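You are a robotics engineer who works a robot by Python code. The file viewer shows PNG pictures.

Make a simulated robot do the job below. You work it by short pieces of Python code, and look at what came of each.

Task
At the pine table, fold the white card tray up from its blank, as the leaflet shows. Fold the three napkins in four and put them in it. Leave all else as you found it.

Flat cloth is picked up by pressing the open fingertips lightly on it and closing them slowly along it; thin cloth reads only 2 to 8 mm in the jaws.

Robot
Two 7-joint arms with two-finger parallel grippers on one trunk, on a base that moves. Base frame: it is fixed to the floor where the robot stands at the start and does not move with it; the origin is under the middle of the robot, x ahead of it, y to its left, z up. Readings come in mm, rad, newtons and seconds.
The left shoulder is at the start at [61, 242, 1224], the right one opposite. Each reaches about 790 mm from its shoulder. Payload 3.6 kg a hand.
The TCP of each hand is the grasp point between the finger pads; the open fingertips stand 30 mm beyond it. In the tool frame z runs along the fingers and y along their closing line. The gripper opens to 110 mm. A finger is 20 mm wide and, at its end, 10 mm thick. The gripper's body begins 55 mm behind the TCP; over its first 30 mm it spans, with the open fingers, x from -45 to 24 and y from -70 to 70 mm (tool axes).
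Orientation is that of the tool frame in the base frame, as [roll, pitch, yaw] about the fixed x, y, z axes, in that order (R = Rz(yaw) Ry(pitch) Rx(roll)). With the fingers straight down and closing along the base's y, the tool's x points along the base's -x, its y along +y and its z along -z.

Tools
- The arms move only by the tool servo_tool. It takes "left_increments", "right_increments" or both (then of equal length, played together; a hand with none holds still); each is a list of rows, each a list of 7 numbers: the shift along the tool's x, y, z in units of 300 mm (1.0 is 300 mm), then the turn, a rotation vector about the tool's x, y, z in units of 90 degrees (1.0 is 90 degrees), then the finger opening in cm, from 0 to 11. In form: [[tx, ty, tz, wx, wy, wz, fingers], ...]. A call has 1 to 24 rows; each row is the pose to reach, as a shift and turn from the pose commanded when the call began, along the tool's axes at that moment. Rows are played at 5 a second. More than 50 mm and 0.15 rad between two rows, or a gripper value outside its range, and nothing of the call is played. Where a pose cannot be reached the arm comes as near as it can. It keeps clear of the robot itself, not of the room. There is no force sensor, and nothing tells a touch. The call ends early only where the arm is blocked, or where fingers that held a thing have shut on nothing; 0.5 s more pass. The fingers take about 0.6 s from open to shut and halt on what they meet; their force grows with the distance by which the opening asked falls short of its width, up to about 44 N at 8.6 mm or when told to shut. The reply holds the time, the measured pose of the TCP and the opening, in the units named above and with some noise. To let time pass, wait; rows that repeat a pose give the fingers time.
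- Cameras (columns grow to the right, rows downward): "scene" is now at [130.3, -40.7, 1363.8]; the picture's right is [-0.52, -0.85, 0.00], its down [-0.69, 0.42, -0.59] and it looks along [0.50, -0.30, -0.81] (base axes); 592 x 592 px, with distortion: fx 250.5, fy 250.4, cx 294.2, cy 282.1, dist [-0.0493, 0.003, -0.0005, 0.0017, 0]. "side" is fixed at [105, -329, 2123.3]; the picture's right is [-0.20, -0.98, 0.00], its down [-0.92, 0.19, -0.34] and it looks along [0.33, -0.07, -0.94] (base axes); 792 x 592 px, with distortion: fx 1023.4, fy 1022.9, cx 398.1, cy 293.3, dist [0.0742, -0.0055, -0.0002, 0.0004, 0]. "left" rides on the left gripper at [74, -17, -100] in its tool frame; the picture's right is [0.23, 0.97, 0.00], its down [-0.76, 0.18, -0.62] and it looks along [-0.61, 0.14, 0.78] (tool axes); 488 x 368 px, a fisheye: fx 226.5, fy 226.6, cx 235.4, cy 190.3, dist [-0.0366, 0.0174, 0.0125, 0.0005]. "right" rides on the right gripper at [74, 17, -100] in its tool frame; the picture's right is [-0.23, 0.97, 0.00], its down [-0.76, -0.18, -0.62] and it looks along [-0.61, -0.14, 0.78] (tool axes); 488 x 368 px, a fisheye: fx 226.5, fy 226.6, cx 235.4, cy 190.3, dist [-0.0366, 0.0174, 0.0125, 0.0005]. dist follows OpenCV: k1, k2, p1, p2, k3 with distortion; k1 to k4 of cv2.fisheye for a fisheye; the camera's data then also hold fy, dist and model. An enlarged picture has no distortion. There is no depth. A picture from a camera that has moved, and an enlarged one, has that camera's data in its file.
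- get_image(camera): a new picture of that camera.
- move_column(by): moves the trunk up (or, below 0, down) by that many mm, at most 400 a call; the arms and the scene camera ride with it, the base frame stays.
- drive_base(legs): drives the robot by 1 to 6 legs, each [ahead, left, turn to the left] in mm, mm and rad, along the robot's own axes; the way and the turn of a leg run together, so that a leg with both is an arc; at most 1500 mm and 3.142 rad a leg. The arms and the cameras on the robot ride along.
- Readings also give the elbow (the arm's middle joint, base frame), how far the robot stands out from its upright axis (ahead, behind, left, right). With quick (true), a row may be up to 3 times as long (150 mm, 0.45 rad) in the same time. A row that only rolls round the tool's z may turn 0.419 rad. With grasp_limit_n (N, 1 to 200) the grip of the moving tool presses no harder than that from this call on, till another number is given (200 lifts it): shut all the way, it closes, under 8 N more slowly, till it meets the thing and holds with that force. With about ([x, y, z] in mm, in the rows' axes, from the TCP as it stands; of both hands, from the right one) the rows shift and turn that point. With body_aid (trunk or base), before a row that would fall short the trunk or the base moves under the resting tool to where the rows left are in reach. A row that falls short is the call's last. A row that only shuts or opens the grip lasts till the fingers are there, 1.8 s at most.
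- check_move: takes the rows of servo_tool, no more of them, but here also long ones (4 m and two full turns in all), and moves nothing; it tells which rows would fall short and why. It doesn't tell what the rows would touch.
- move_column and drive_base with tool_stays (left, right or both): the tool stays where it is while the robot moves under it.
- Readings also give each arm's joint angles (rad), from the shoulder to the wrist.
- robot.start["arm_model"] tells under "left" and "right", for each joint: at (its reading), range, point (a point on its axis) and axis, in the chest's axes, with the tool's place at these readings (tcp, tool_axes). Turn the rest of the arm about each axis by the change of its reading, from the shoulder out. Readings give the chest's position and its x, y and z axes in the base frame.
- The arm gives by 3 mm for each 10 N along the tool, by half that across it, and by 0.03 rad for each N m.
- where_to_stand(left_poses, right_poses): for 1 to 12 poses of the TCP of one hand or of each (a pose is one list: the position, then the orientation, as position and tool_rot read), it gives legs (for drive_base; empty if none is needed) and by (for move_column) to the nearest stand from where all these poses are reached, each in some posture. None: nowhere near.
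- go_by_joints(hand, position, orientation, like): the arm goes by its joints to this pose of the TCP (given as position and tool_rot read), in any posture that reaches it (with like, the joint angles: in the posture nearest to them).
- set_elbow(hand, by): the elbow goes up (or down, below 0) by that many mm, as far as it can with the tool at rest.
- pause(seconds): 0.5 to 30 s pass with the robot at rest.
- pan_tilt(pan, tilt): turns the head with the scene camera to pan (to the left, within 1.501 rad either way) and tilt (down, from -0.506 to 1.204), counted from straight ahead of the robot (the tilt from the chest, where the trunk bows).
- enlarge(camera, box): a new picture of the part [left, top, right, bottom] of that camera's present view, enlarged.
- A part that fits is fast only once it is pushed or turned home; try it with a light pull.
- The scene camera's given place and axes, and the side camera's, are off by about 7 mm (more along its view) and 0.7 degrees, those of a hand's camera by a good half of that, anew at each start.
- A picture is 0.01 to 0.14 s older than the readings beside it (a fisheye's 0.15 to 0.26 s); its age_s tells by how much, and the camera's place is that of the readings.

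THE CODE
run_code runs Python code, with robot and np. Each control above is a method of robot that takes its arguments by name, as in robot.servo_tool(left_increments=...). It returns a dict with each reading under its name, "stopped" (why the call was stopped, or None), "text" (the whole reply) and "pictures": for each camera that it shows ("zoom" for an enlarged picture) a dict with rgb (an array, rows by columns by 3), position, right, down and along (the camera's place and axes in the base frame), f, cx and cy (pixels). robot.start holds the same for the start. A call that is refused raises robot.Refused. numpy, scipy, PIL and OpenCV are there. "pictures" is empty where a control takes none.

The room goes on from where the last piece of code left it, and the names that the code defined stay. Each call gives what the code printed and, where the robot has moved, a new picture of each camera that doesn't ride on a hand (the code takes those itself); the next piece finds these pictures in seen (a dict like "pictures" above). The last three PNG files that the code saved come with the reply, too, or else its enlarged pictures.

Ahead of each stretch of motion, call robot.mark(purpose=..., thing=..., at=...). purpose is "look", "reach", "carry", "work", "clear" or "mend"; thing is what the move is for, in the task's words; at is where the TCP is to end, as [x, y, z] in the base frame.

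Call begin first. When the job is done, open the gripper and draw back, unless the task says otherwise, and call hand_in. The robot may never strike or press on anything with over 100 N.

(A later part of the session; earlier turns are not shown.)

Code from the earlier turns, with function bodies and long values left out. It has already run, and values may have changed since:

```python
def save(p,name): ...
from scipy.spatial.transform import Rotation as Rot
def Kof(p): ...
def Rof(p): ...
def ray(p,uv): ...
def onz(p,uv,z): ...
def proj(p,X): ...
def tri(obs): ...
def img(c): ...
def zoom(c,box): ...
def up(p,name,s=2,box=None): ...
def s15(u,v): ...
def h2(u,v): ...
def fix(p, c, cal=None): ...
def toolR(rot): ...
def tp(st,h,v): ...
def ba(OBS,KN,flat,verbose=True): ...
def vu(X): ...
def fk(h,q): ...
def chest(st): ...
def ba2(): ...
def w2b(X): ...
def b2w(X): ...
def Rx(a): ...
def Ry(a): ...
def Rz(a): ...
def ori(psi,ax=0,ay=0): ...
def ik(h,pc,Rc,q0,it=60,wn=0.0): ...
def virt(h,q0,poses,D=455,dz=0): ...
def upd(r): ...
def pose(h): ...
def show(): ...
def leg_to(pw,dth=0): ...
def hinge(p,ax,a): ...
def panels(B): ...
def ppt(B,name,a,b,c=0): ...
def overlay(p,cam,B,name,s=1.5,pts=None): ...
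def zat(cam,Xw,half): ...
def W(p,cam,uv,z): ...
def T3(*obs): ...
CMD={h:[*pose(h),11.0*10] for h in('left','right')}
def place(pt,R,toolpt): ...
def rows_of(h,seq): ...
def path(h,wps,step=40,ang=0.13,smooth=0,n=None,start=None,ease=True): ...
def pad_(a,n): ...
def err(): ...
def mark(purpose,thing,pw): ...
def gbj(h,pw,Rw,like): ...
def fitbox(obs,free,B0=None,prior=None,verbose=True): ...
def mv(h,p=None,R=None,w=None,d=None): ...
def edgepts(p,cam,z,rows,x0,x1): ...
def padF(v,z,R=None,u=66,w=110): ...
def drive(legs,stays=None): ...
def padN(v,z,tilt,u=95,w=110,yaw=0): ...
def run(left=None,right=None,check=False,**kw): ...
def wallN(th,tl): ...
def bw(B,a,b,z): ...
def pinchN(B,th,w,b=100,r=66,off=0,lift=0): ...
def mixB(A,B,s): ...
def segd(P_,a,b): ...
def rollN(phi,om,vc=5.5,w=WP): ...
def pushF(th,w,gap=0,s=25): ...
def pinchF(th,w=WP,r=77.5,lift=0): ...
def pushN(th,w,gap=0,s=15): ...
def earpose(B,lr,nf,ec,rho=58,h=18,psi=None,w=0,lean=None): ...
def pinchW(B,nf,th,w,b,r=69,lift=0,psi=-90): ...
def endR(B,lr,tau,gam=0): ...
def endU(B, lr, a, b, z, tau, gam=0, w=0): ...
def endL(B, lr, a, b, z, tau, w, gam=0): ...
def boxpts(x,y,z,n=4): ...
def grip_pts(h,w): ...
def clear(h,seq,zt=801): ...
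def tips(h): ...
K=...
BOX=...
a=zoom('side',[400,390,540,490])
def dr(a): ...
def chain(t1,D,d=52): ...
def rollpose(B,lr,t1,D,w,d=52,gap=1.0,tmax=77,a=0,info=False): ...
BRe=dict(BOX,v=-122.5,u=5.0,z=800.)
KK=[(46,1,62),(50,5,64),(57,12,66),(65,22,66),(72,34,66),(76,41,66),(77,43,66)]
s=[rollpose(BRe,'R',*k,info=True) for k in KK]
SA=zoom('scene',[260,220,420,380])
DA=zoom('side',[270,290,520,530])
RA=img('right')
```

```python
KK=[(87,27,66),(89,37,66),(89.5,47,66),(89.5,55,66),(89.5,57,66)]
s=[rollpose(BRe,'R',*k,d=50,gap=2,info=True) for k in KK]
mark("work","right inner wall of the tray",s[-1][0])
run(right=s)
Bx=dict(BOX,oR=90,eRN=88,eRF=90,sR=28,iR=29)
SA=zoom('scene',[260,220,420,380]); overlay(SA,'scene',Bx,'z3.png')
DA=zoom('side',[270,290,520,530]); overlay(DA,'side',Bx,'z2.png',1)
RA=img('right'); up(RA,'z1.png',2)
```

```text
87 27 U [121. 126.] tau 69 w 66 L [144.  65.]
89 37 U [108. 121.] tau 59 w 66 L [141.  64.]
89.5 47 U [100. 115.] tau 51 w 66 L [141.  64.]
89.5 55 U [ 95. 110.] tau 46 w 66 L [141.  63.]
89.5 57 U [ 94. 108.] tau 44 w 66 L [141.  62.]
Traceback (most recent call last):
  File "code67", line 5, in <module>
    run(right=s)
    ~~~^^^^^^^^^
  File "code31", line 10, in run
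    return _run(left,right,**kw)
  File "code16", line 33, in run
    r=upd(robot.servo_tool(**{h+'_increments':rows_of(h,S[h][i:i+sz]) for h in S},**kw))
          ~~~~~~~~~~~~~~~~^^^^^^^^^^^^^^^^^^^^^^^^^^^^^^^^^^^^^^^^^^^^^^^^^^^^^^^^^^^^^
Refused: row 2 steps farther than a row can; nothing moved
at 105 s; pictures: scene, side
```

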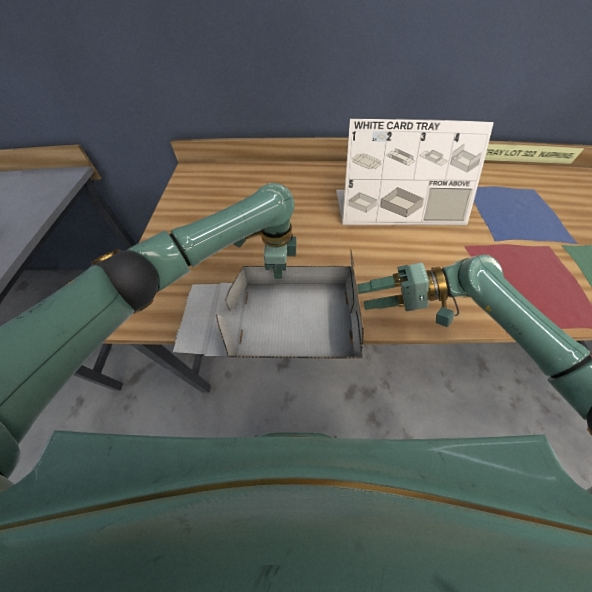

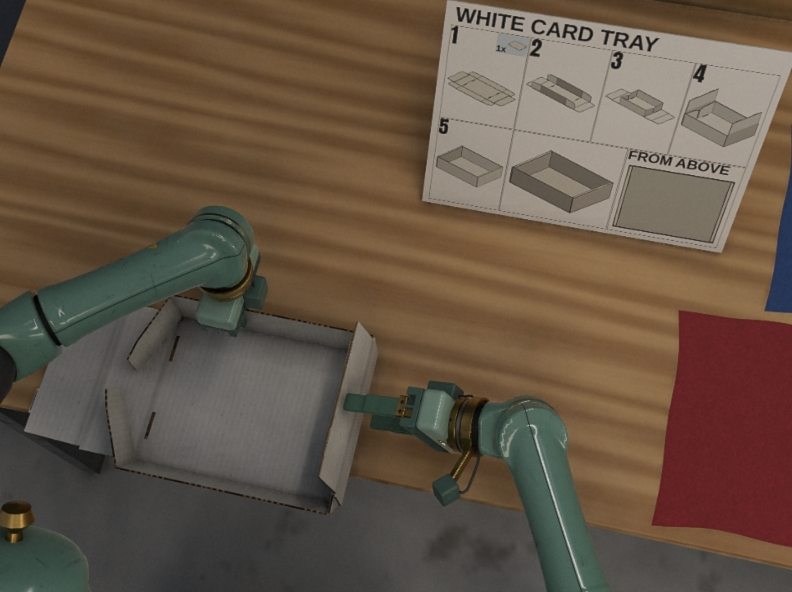

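```python
def subdiv(h,seq,step=46,ang=0.145):
    out=[]; a=tuple(CMD[h])
    for b in seq:
        rv=Rot.from_matrix(a[1].T@b[1]).as_rotvec(); m=int(np.ceil(max(np.linalg.norm(b[0]-a[0])/step,np.linalg.norm(rv)/ang,1e-6)))
        for s in np.arange(1,m+1)/m: out.append((a[0]+(b[0]-a[0])*s,a[1]@Rot.from_rotvec(rv*s).as_matrix(),a[2]+(b[2]-a[2])*s))
        a=b
    return out
BRe['u']=4.0
KK=[(86,28,66),(88.5,37,66),(89.5,46,66),(89.5,54,66),(89.5,57,66)]
s=subdiv('right',[rollpose(BRe,'R',*k,d=50,gap=2,tmax=65,info=True) for k in KK])
mark("work","right inner wall of the tray",s[-1][0])
run(right=s)
Bx=dict(BOX,oR=90,eRN=88,eRF=90,sR=28,iR=29)
SA=zoom('scene',[260,220,420,380]); overlay(SA,'scene',Bx,'z3.png')
DA=zoom('side',[270,290,520,530]); overlay(DA,'side',Bx,'z2.png',1)
RA=img('right'); up(RA,'z1.png',2)
```

```text
86 28 U [122. 126.] tau 65 w 66 L [150.  67.]
88.5 37 U [109. 122.] tau 60 w 66 L [142.  64.]
89.5 46 U [100. 116.] tau 52 w 66 L [141.  64.]
89.5 54 U [ 95. 110.] tau 46 w 66 L [141.  63.]
89.5 57 U [ 94. 108.] tau 44 w 66 L [141.  62.]
left [-15.2  45.8 872.4] err [-0.2 -0.7  0.6] [ 0.97  0.11 -0.77] w 2.0 q [ 1.17  0.12 -1.23  1.11  1.67 -1.96 -0.04]
right [-123.6 -136.7  908. ] err [ 0.2 -2.6  1.3] [ 0.2  -0.17  0.02] w 67.0 q [ 0.62  0.81 -0.77  1.89  1.87 -1.35  1.05]
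at 106 s; pictures: scene, side, z3.png, z2.png, z1.png
```

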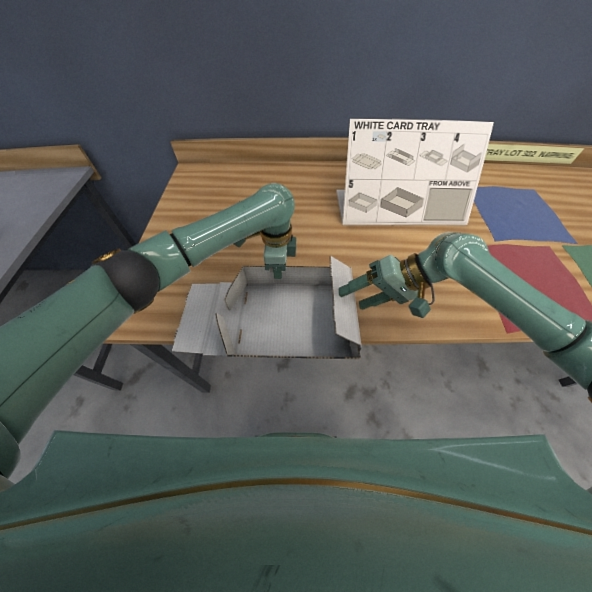

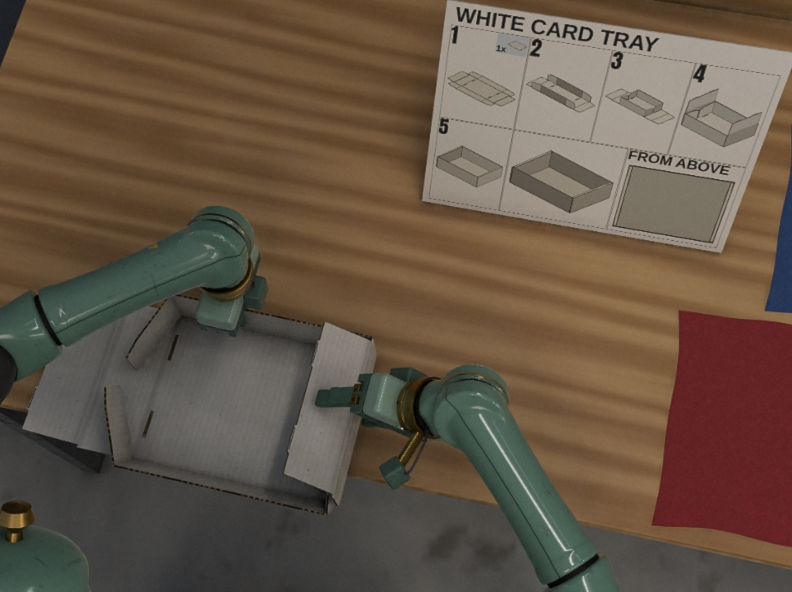

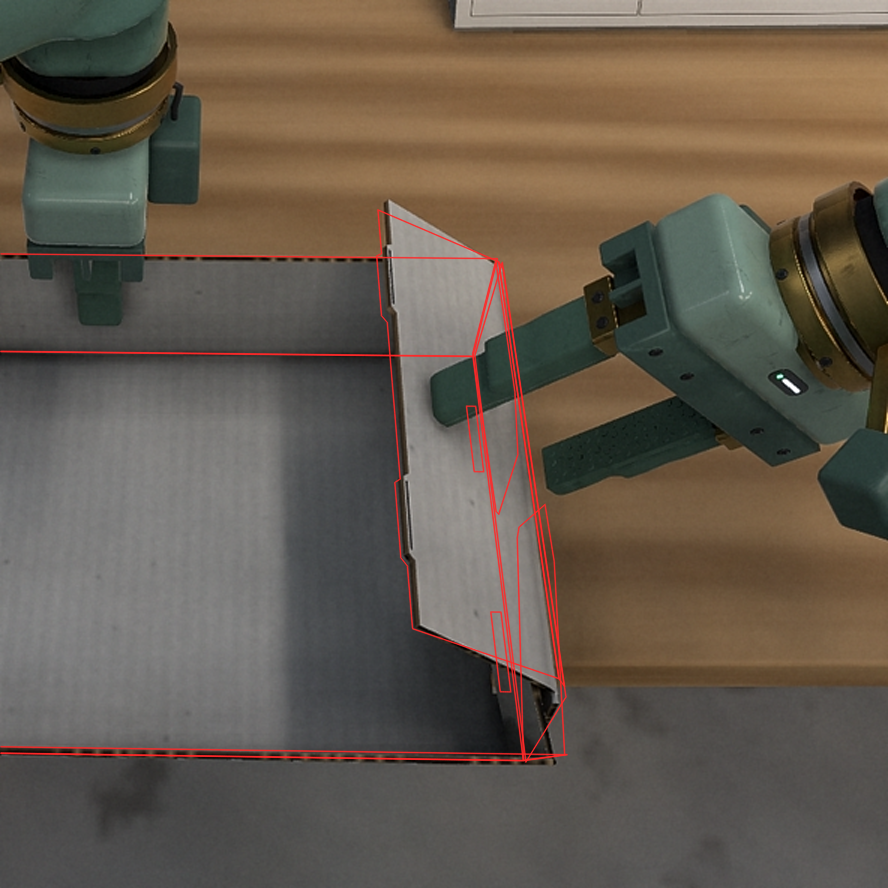

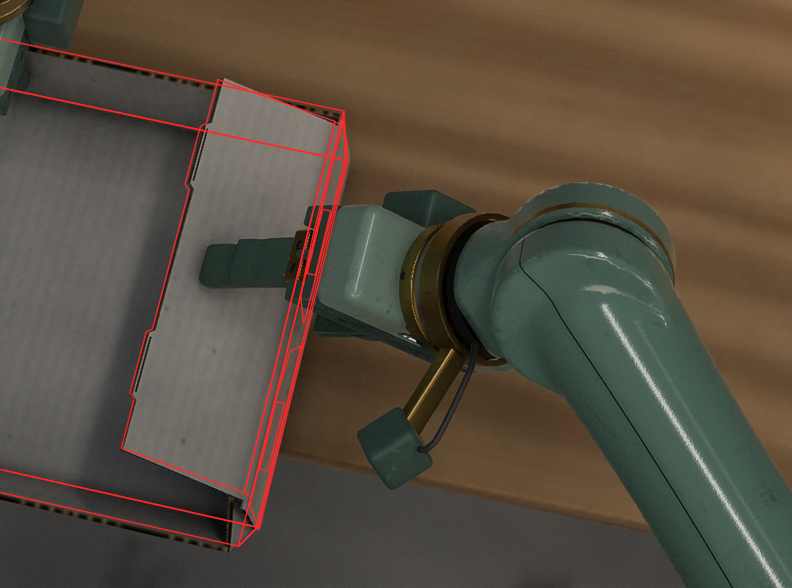

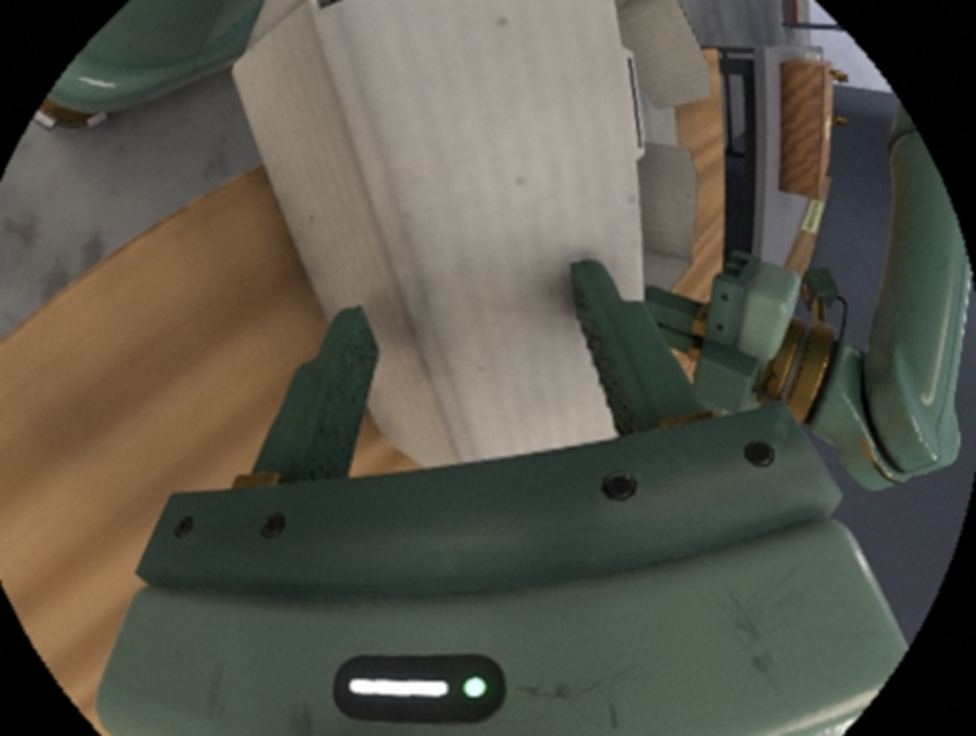

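```python
Bx=dict(BOX,u=2.5,yaw=-1.0,oR=90,eRN=90,eRF=90,sR=26,iR=27)
a=zoom('scene',[315,300,385,370]); up(a,'z1.png',1.5); overlay(a,'scene',Bx,'z2.png',1.5)
a=zoom('left',[0,130,244,330]); up(a,'z3.png',1.8)
```

```text
at 106 s; pictures: z1.png, z2.png, z3.png
```

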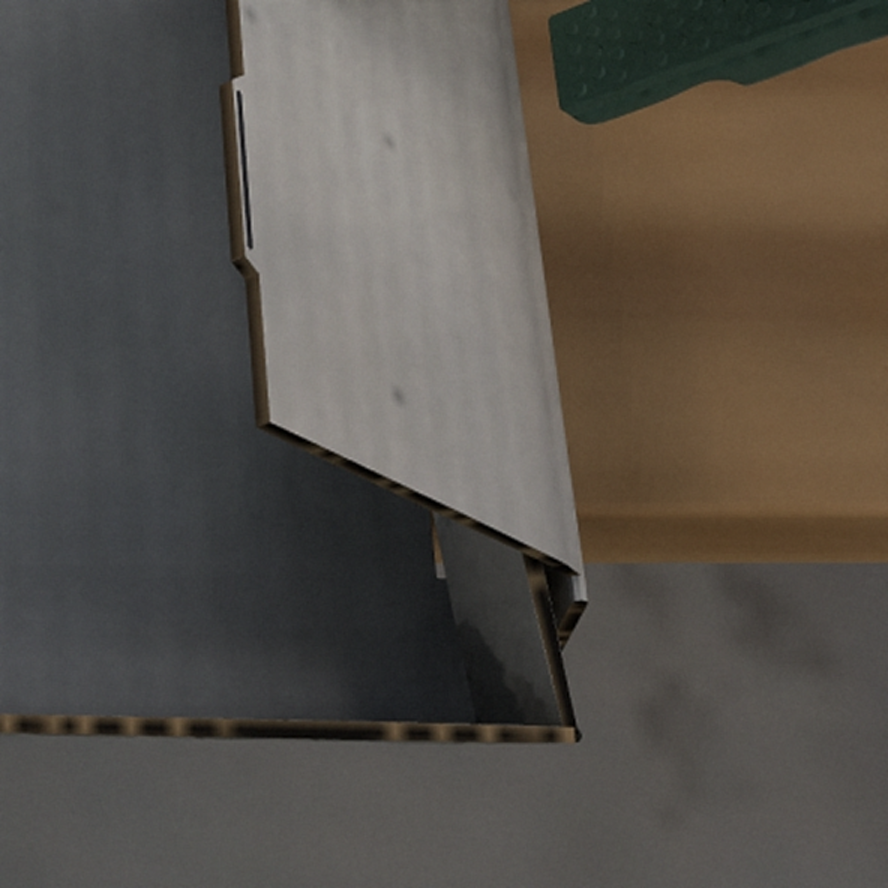

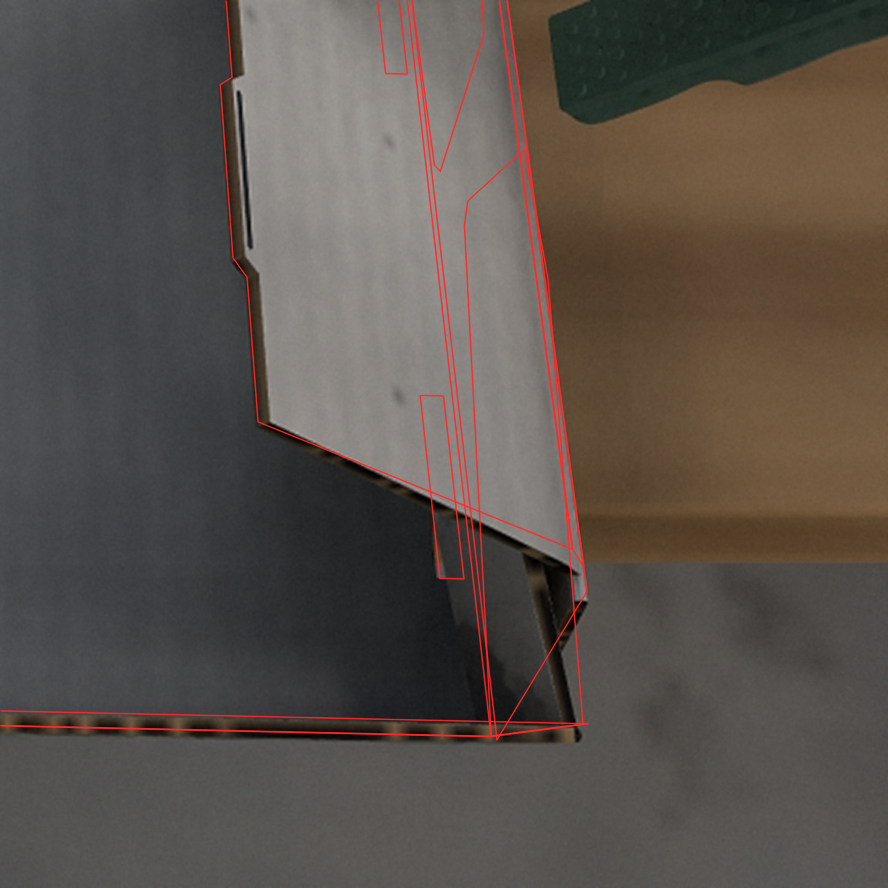

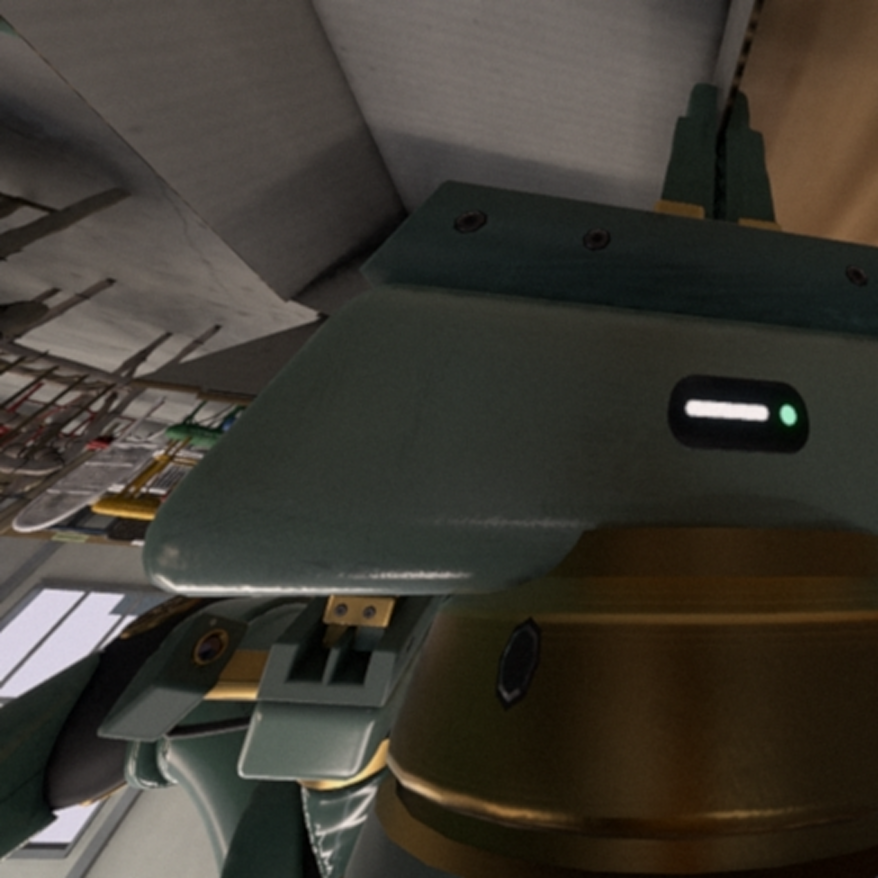

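```python
BRe['u']=6.0; BRe['yaw']=-1.0
KK=[(89.5,66,66),(89.5,76,66),(89.5,86,65),(89.5,96,62),(89.5,106,59),(89.5,115,55),(89.5,121,51),(89.5,123,51)]
s=subdiv('right',[rollpose(BRe,'R',*k,d=50,gap=1.5,info=True) for k in KK])
mark("work","right inner wall of the tray",s[-1][0])
run(right=s)
Bx=dict(BOX,u=2.5,yaw=-1,oR=90,eRN=90,eRF=90,sR=61,iR=62,wN=80)
SA=zoom('scene',[260,220,420,380]); overlay(SA,'scene',Bx,'z3.png',pts=tips('right'))
DA=zoom('side',[270,290,520,530]); overlay(DA,'side',Bx,'z2.png',1)
RA=img('right'); up(RA,'z1.png',2)
```

```text
89.5 66 U [ 89. 101.] tau 39 w 66 L [140.  60.]
89.5 76 U [86. 93.] tau 34 w 66 L [140.  56.]
89.5 86 U [83. 84.] tau 29 w 65 L [140.  52.]
89.5 96 U [83. 75.] tau 22 w 62 L [140.  51.]
89.5 106 U [84. 65.] tau 17 w 59 L [140.  48.]
89.5 115 U [86. 58.] tau 11 w 55 L [140.  47.]
89.5 121 U [88. 53.] tau 0 w 51 L [139.  52.]
89.5 123 U [89. 51.] tau 0 w 51 L [140.  51.]
left [-15.   44.8 872. ] err [-0.  -1.7  0.2] [ 0.92  0.11 -0.65] w 2.0 q [ 1.17  0.12 -1.23  1.11  1.67 -1.96 -0.04]
right [-124.  -109.5  882.8] err [ 0.5 -0.6  2.1] [ 0.1  -0.12 -0.16] w 50.5 q [ 1.05  0.53 -1.28  1.86  1.71 -2.03  1.92]
at 109 s; pictures: scene, side, z3.png, z2.png, z1.png
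```

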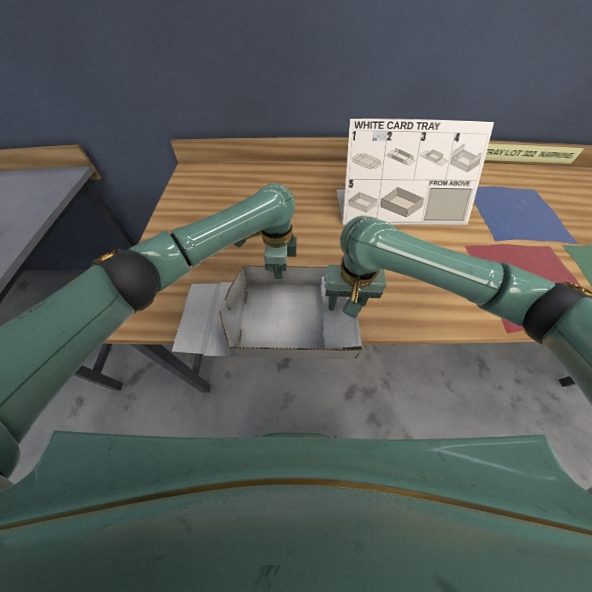

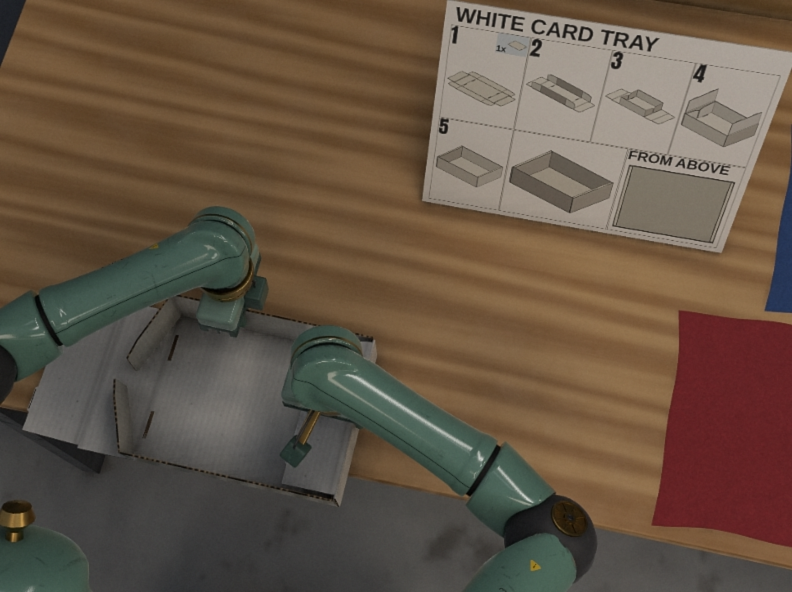

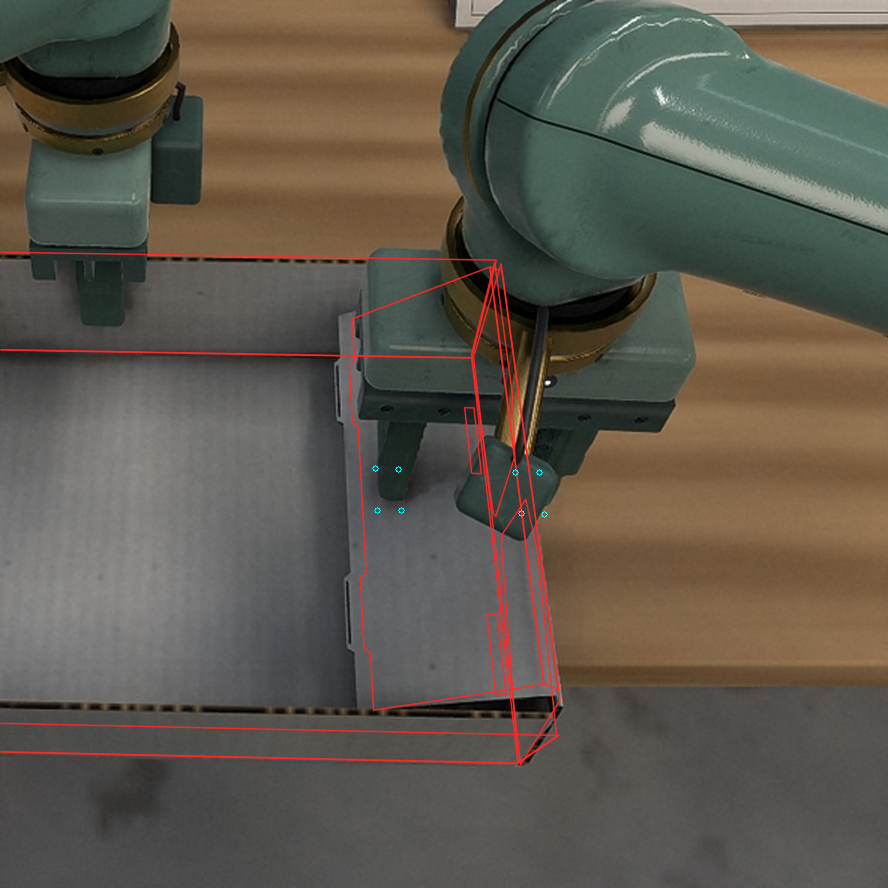

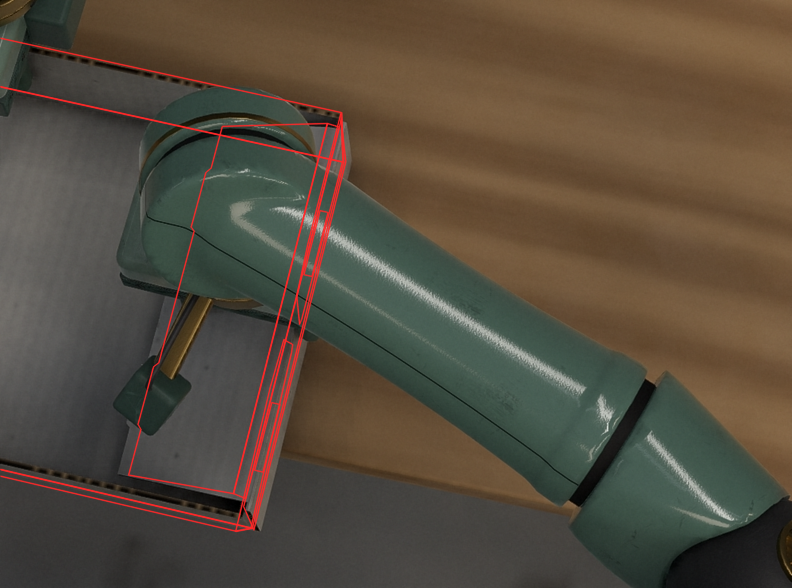

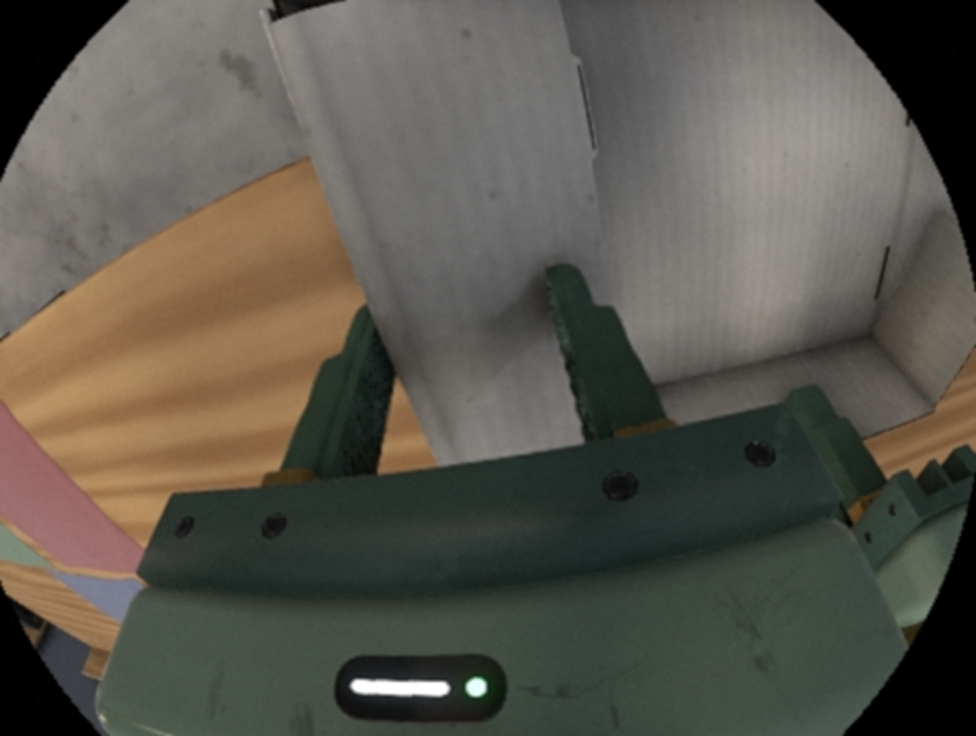

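```python
a=zoom('scene',[315,300,385,370]); up(a,'z1.png',1.5)
RZ=zoom('right',[120,0,330,210]); up(RZ,'z2.png',2)
BRh=fitbox([(RA,'right',h2(882,272),'base',54,131.5),(RA,'right',h2(873,336),'base',102,135),(RA,'right',h2(936,410),'wF',174,135.5)],['v','u','z'],dict(Bx,wF=87),prior={'z':1})
overlay(RZ,'right',dict(BRh,sR=58,iR=59,wN=87),'z3.png',2)
```

```text
{'v': -131.98, 'u': 0.44, 'z': 800.11} res [ 1.2 -1.  -1.8 -0.3  1.   1.8 -0.9]
at 109 s; pictures: z1.png, z2.png, z3.png
```

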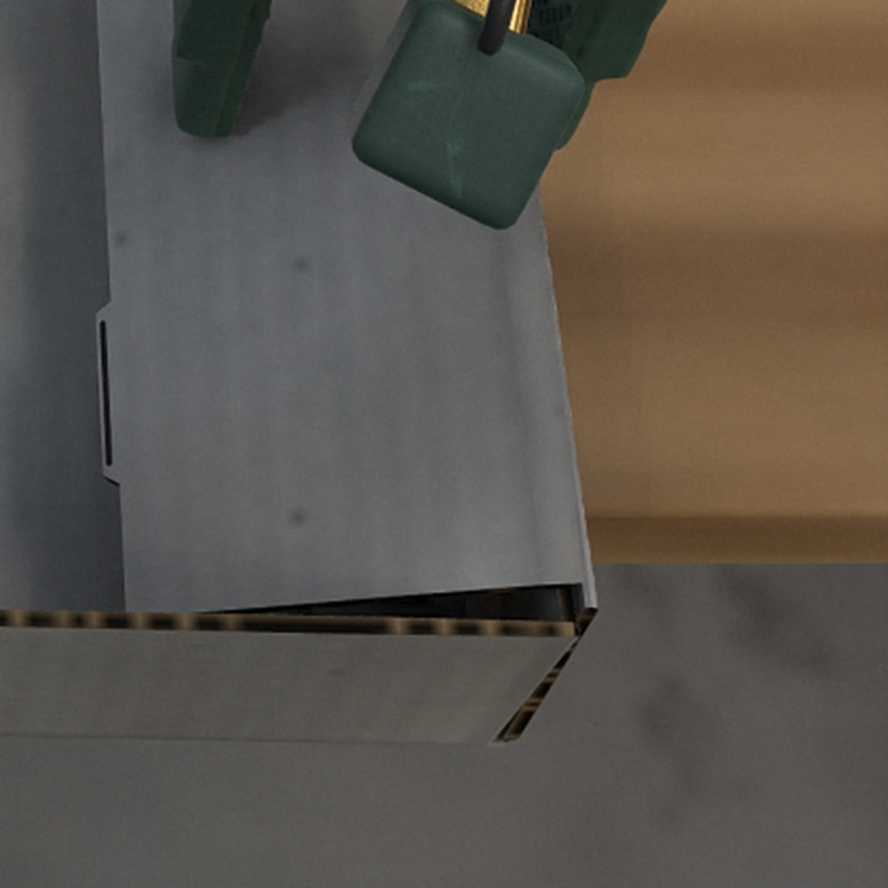

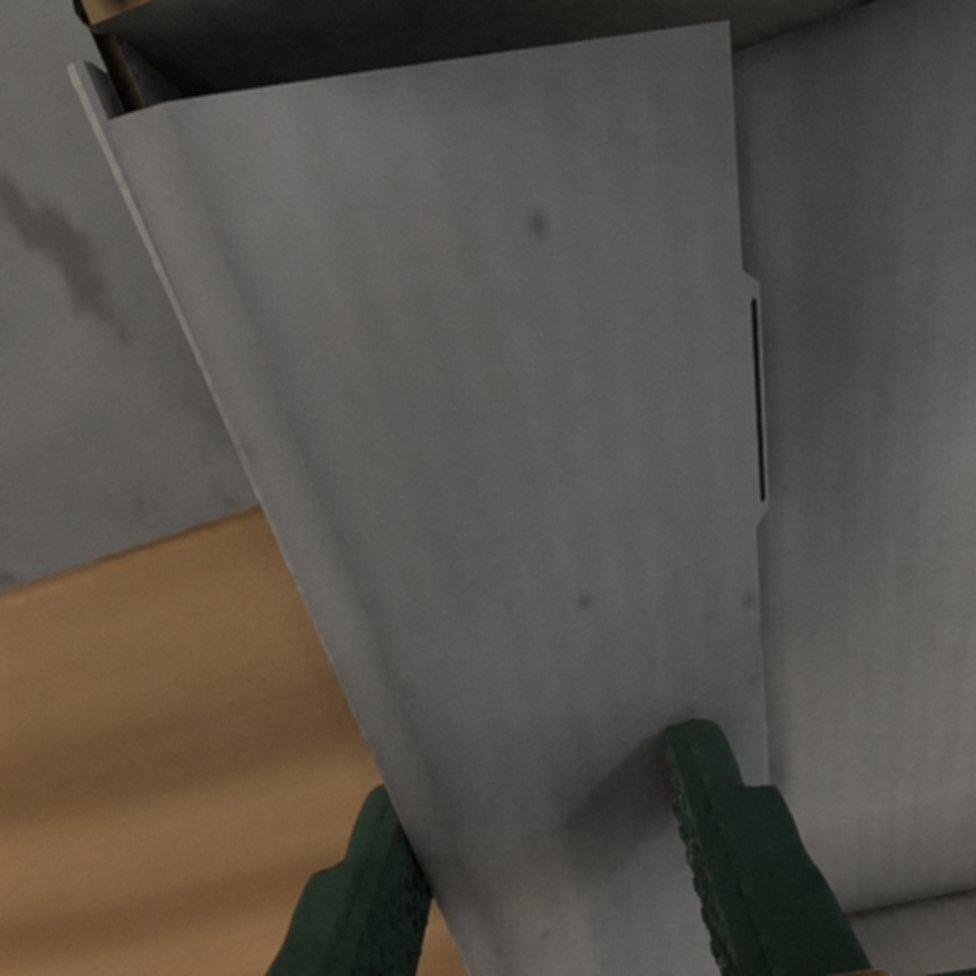

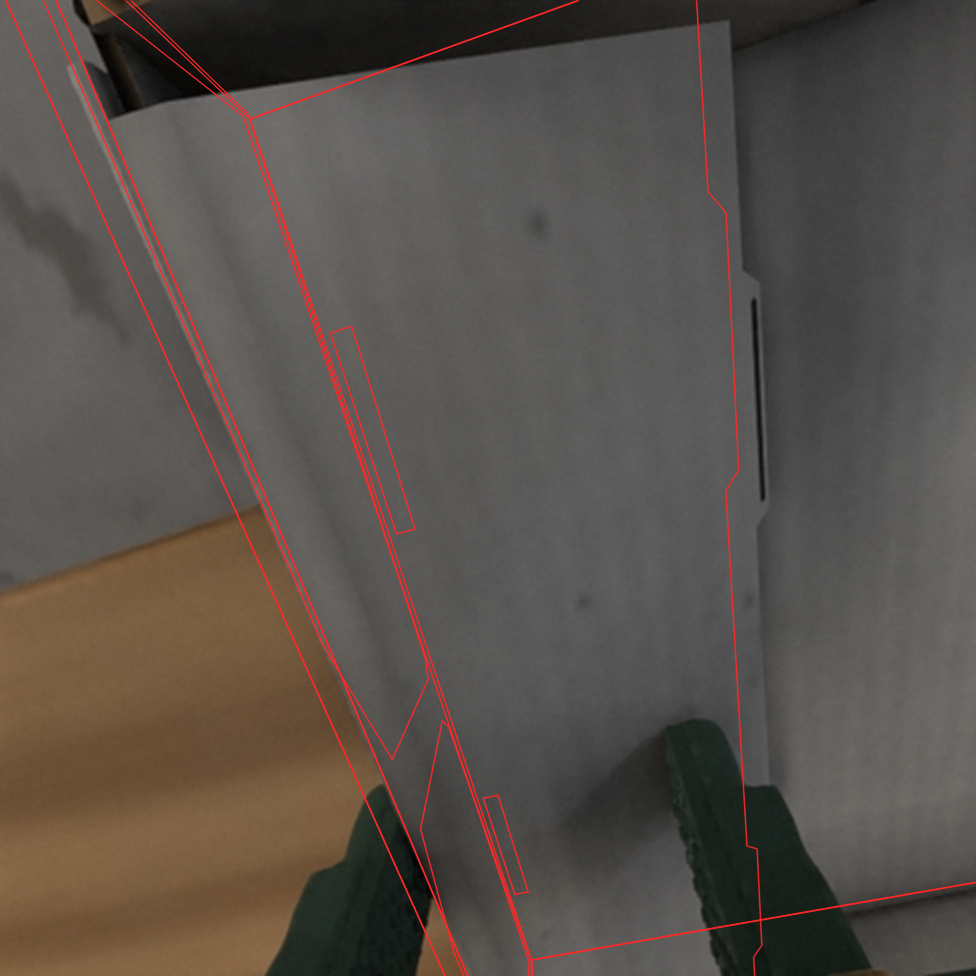

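```python
BRe['u']=5.5
KK=[(89.7,130),(89.7,140),(89.7,150),(89.7,159),(89.7,167),(89.7,172)]
s=subdiv('right',[rollpose(BRe,'R',t,D,None,d=50,gap=0.5,info=True) for t,D in KK])
s+=[s[-1]]
mark("work","right inner wall of the tray",s[-1][0])
run(right=s)
SA=zoom('scene',[290,250,400,370]); up(SA,'z3.png',1.5)
RZ=zoom('right',[140,0,350,210]); up(RZ,'z2.png',2)
```

```text
89.7 130 U [92. 45.] tau 0 w 47 L [139.  45.]
89.7 140 U [98. 39.] tau 0 w 41 L [139.  38.]
89.7 150 U [105.  33.] tau 0 w 34 L [139.  33.]
89.7 159 U [112.  29.] tau 0 w 27 L [139.  29.]
89.7 167 U [118.  26.] tau 0 w 21 L [139.  26.]
89.7 172 U [123.  25.] tau 0 w 16 L [139.  25.]
left [-15.3  46.8 871.7] err [-0.3  0.3 -0.1] [ 0.8  -0.18 -0.65] w 2.0 q [ 1.17  0.12 -1.23  1.12  1.66 -1.96 -0.04]
right [-124.5 -122.3  863.7] err [0.2 3.  9. ] [ 0.82 -0.3   0.36] w 20.5 q [ 0.99  0.56 -1.26  1.84  1.64 -1.96  1.83]
at 110 s; pictures: scene, side, z3.png, z2.png
```

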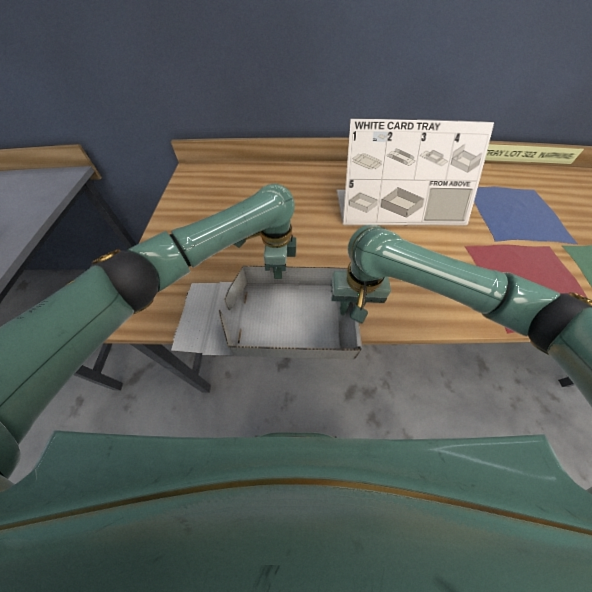

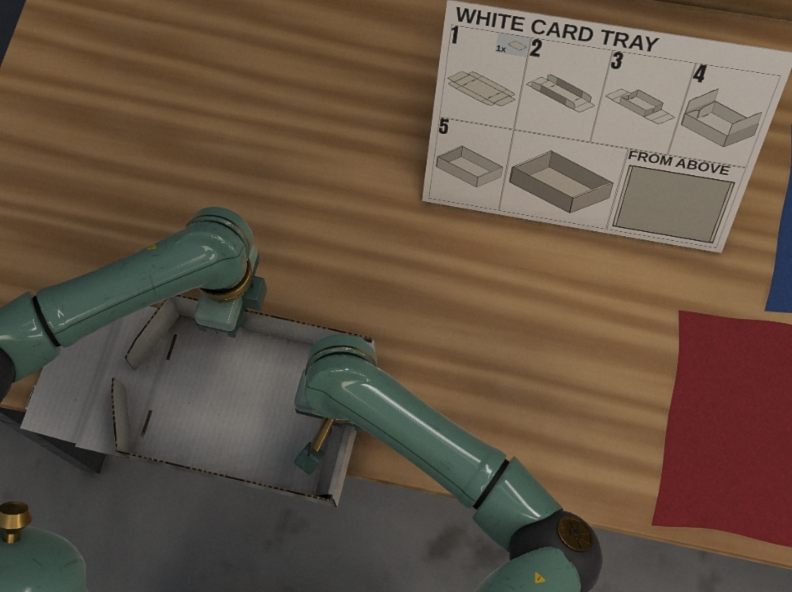

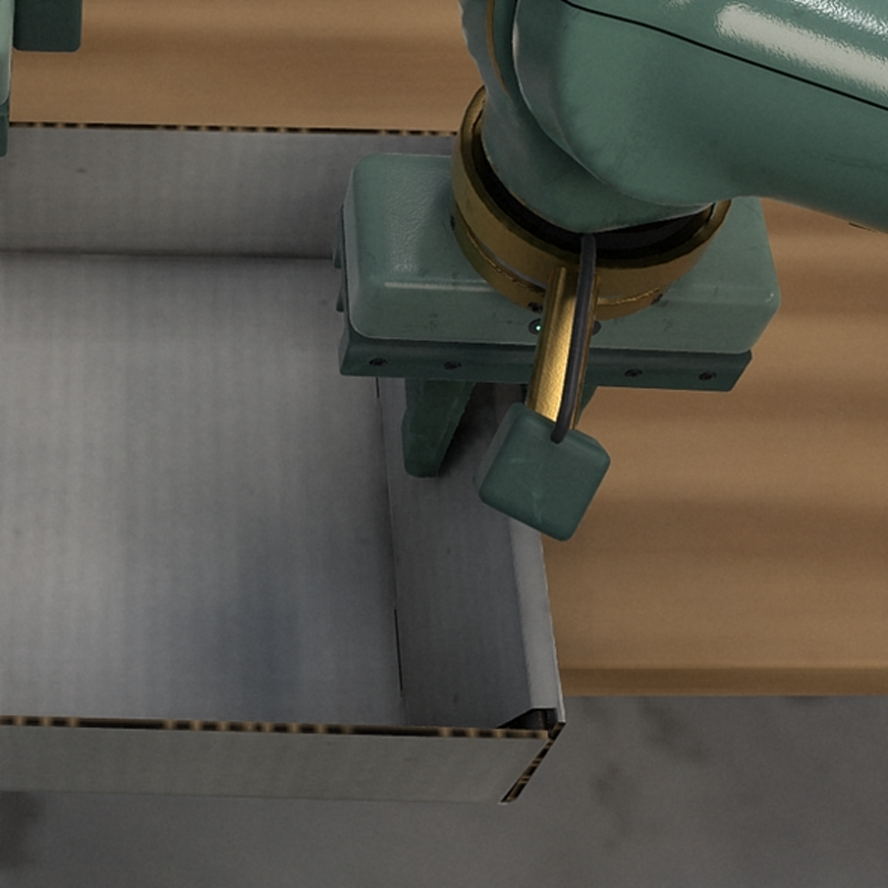

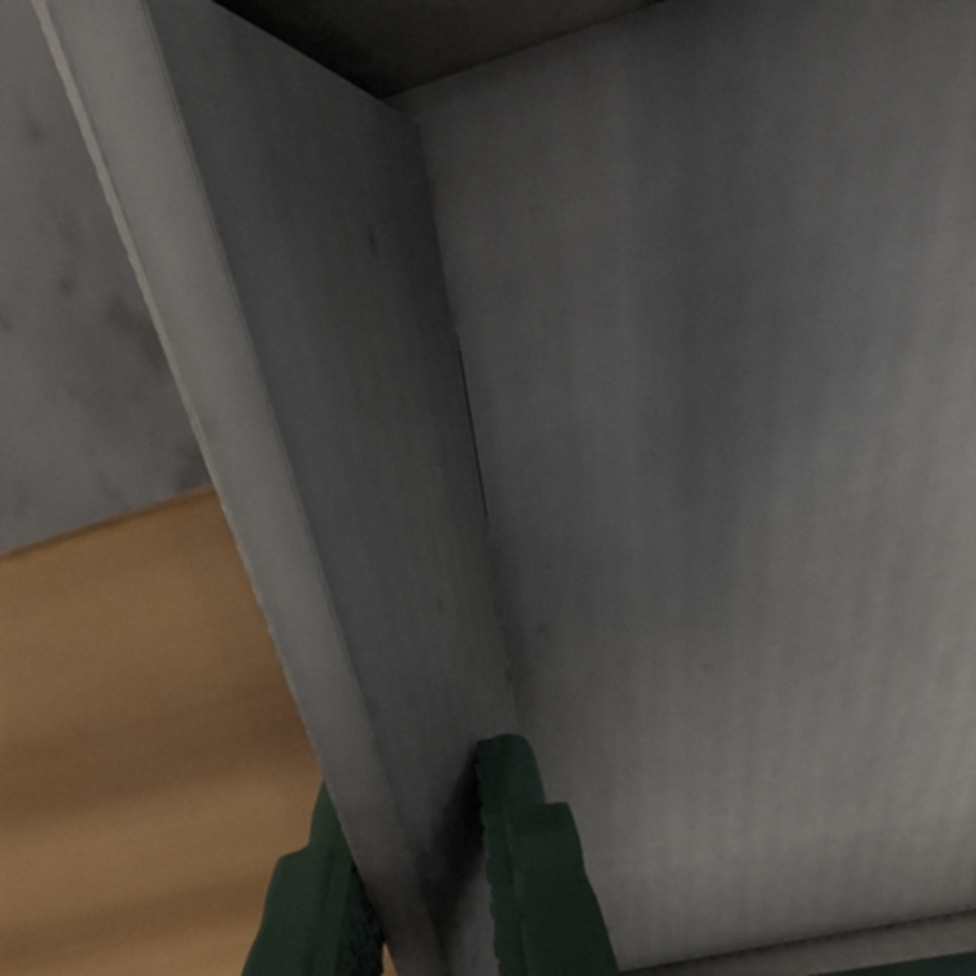

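```python
Rr=CMD['right'][1]; v_=CMD['right'][0][0]
s=[(np.array([v_,-124.6,860.]),Rr,16.2),(np.array([v_,-124.8,864.5]),Rr,16.2),(np.array([v_,-126.5,865.]),Rr,12.5),(np.array([v_,-128.5,865.]),Rr,6.0),(np.array([v_,-128.7,865.]),Rr,6.0)]
mark("work","right inner wall of the tray",s[-1][0])
run(right=s)
SA=zoom('scene',[290,250,400,370]); up(SA,'z3.png',1.5)
RZ=zoom('right',[140,0,350,210]); up(RZ,'z2.png',2)
```

```text
left [-15.8  43.  872.3] err [-0.8 -3.5  0.5] [ 0.    0.11 -0.65] w 2.0 q [ 1.17  0.12 -1.22  1.12  1.67 -1.96 -0.04]
right [-124.8 -127.6  866.6] err [-0.   1.1  1.6] [ 0.71 -0.18  0.42] w 19.1 q [ 1.    0.58 -1.26  1.86  1.65 -1.97  1.83]
at 111 s; pictures: scene, side, z3.png, z2.png
```

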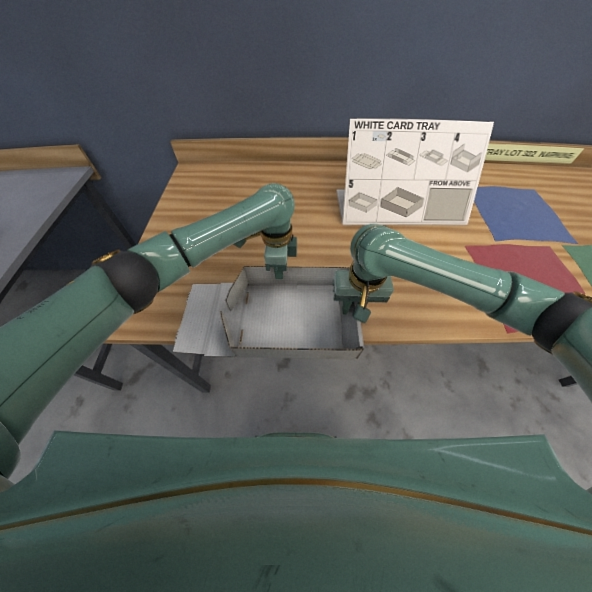

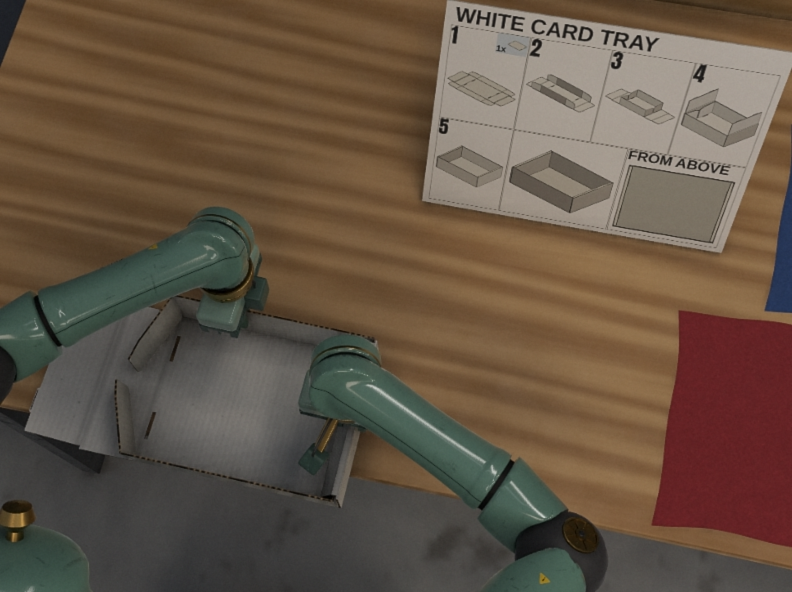

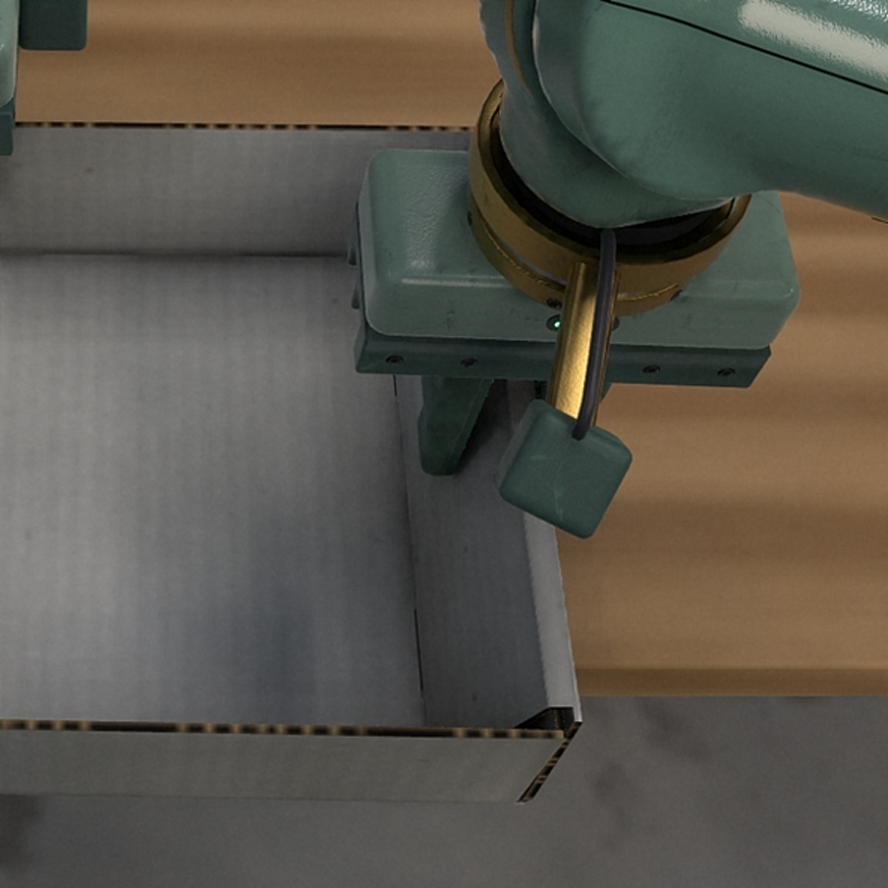

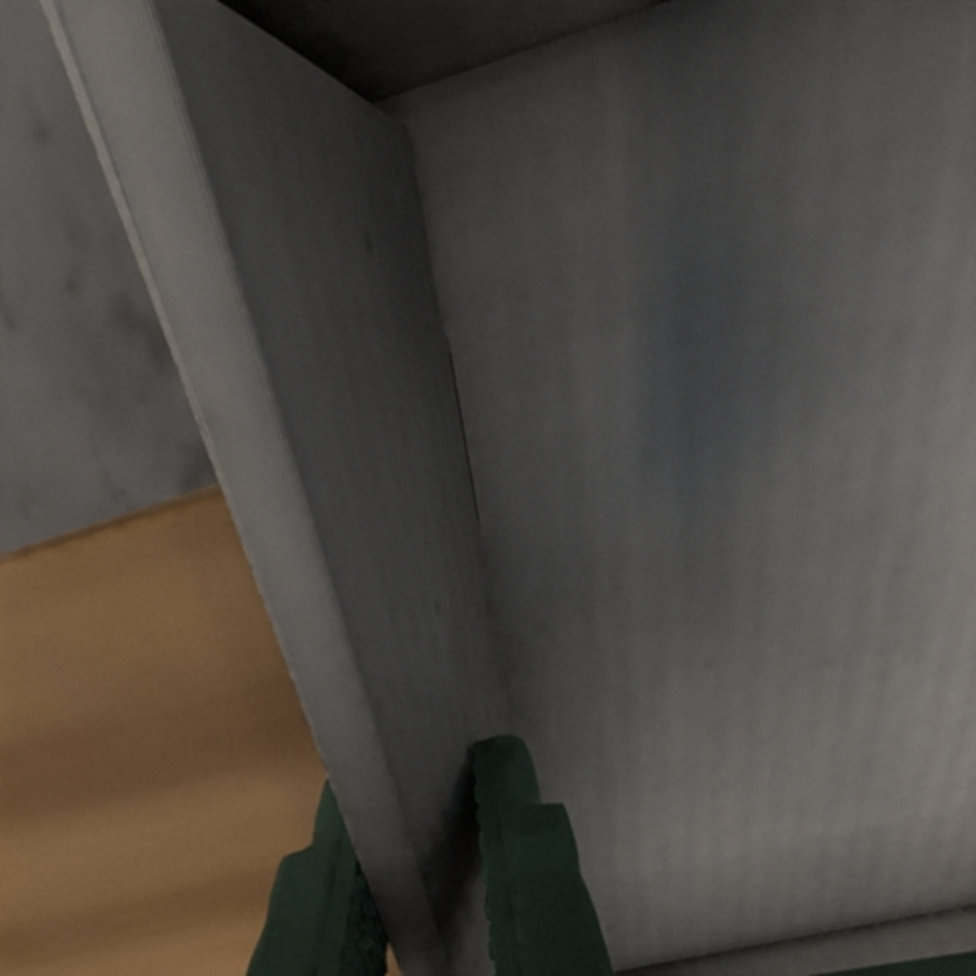

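```python
a=zoom('right',[200,10,290,130]); a['rgb']=np.clip(a['rgb']*1.9,0,255).astype(np.uint8); up(a,'z1.png',2); RZ2=a
a=zoom('side',[325,320,405,380]); a['rgb']=np.clip(a['rgb']*1.5,0,255).astype(np.uint8); up(a,'z2.png',1)
a=zoom('side',[295,465,365,517]); a['rgb']=np.clip(a['rgb']*1.5,0,255).astype(np.uint8); up(a,'z3.png',1)
```

```text
at 111 s; pictures: z1.png, z2.png, z3.png
```

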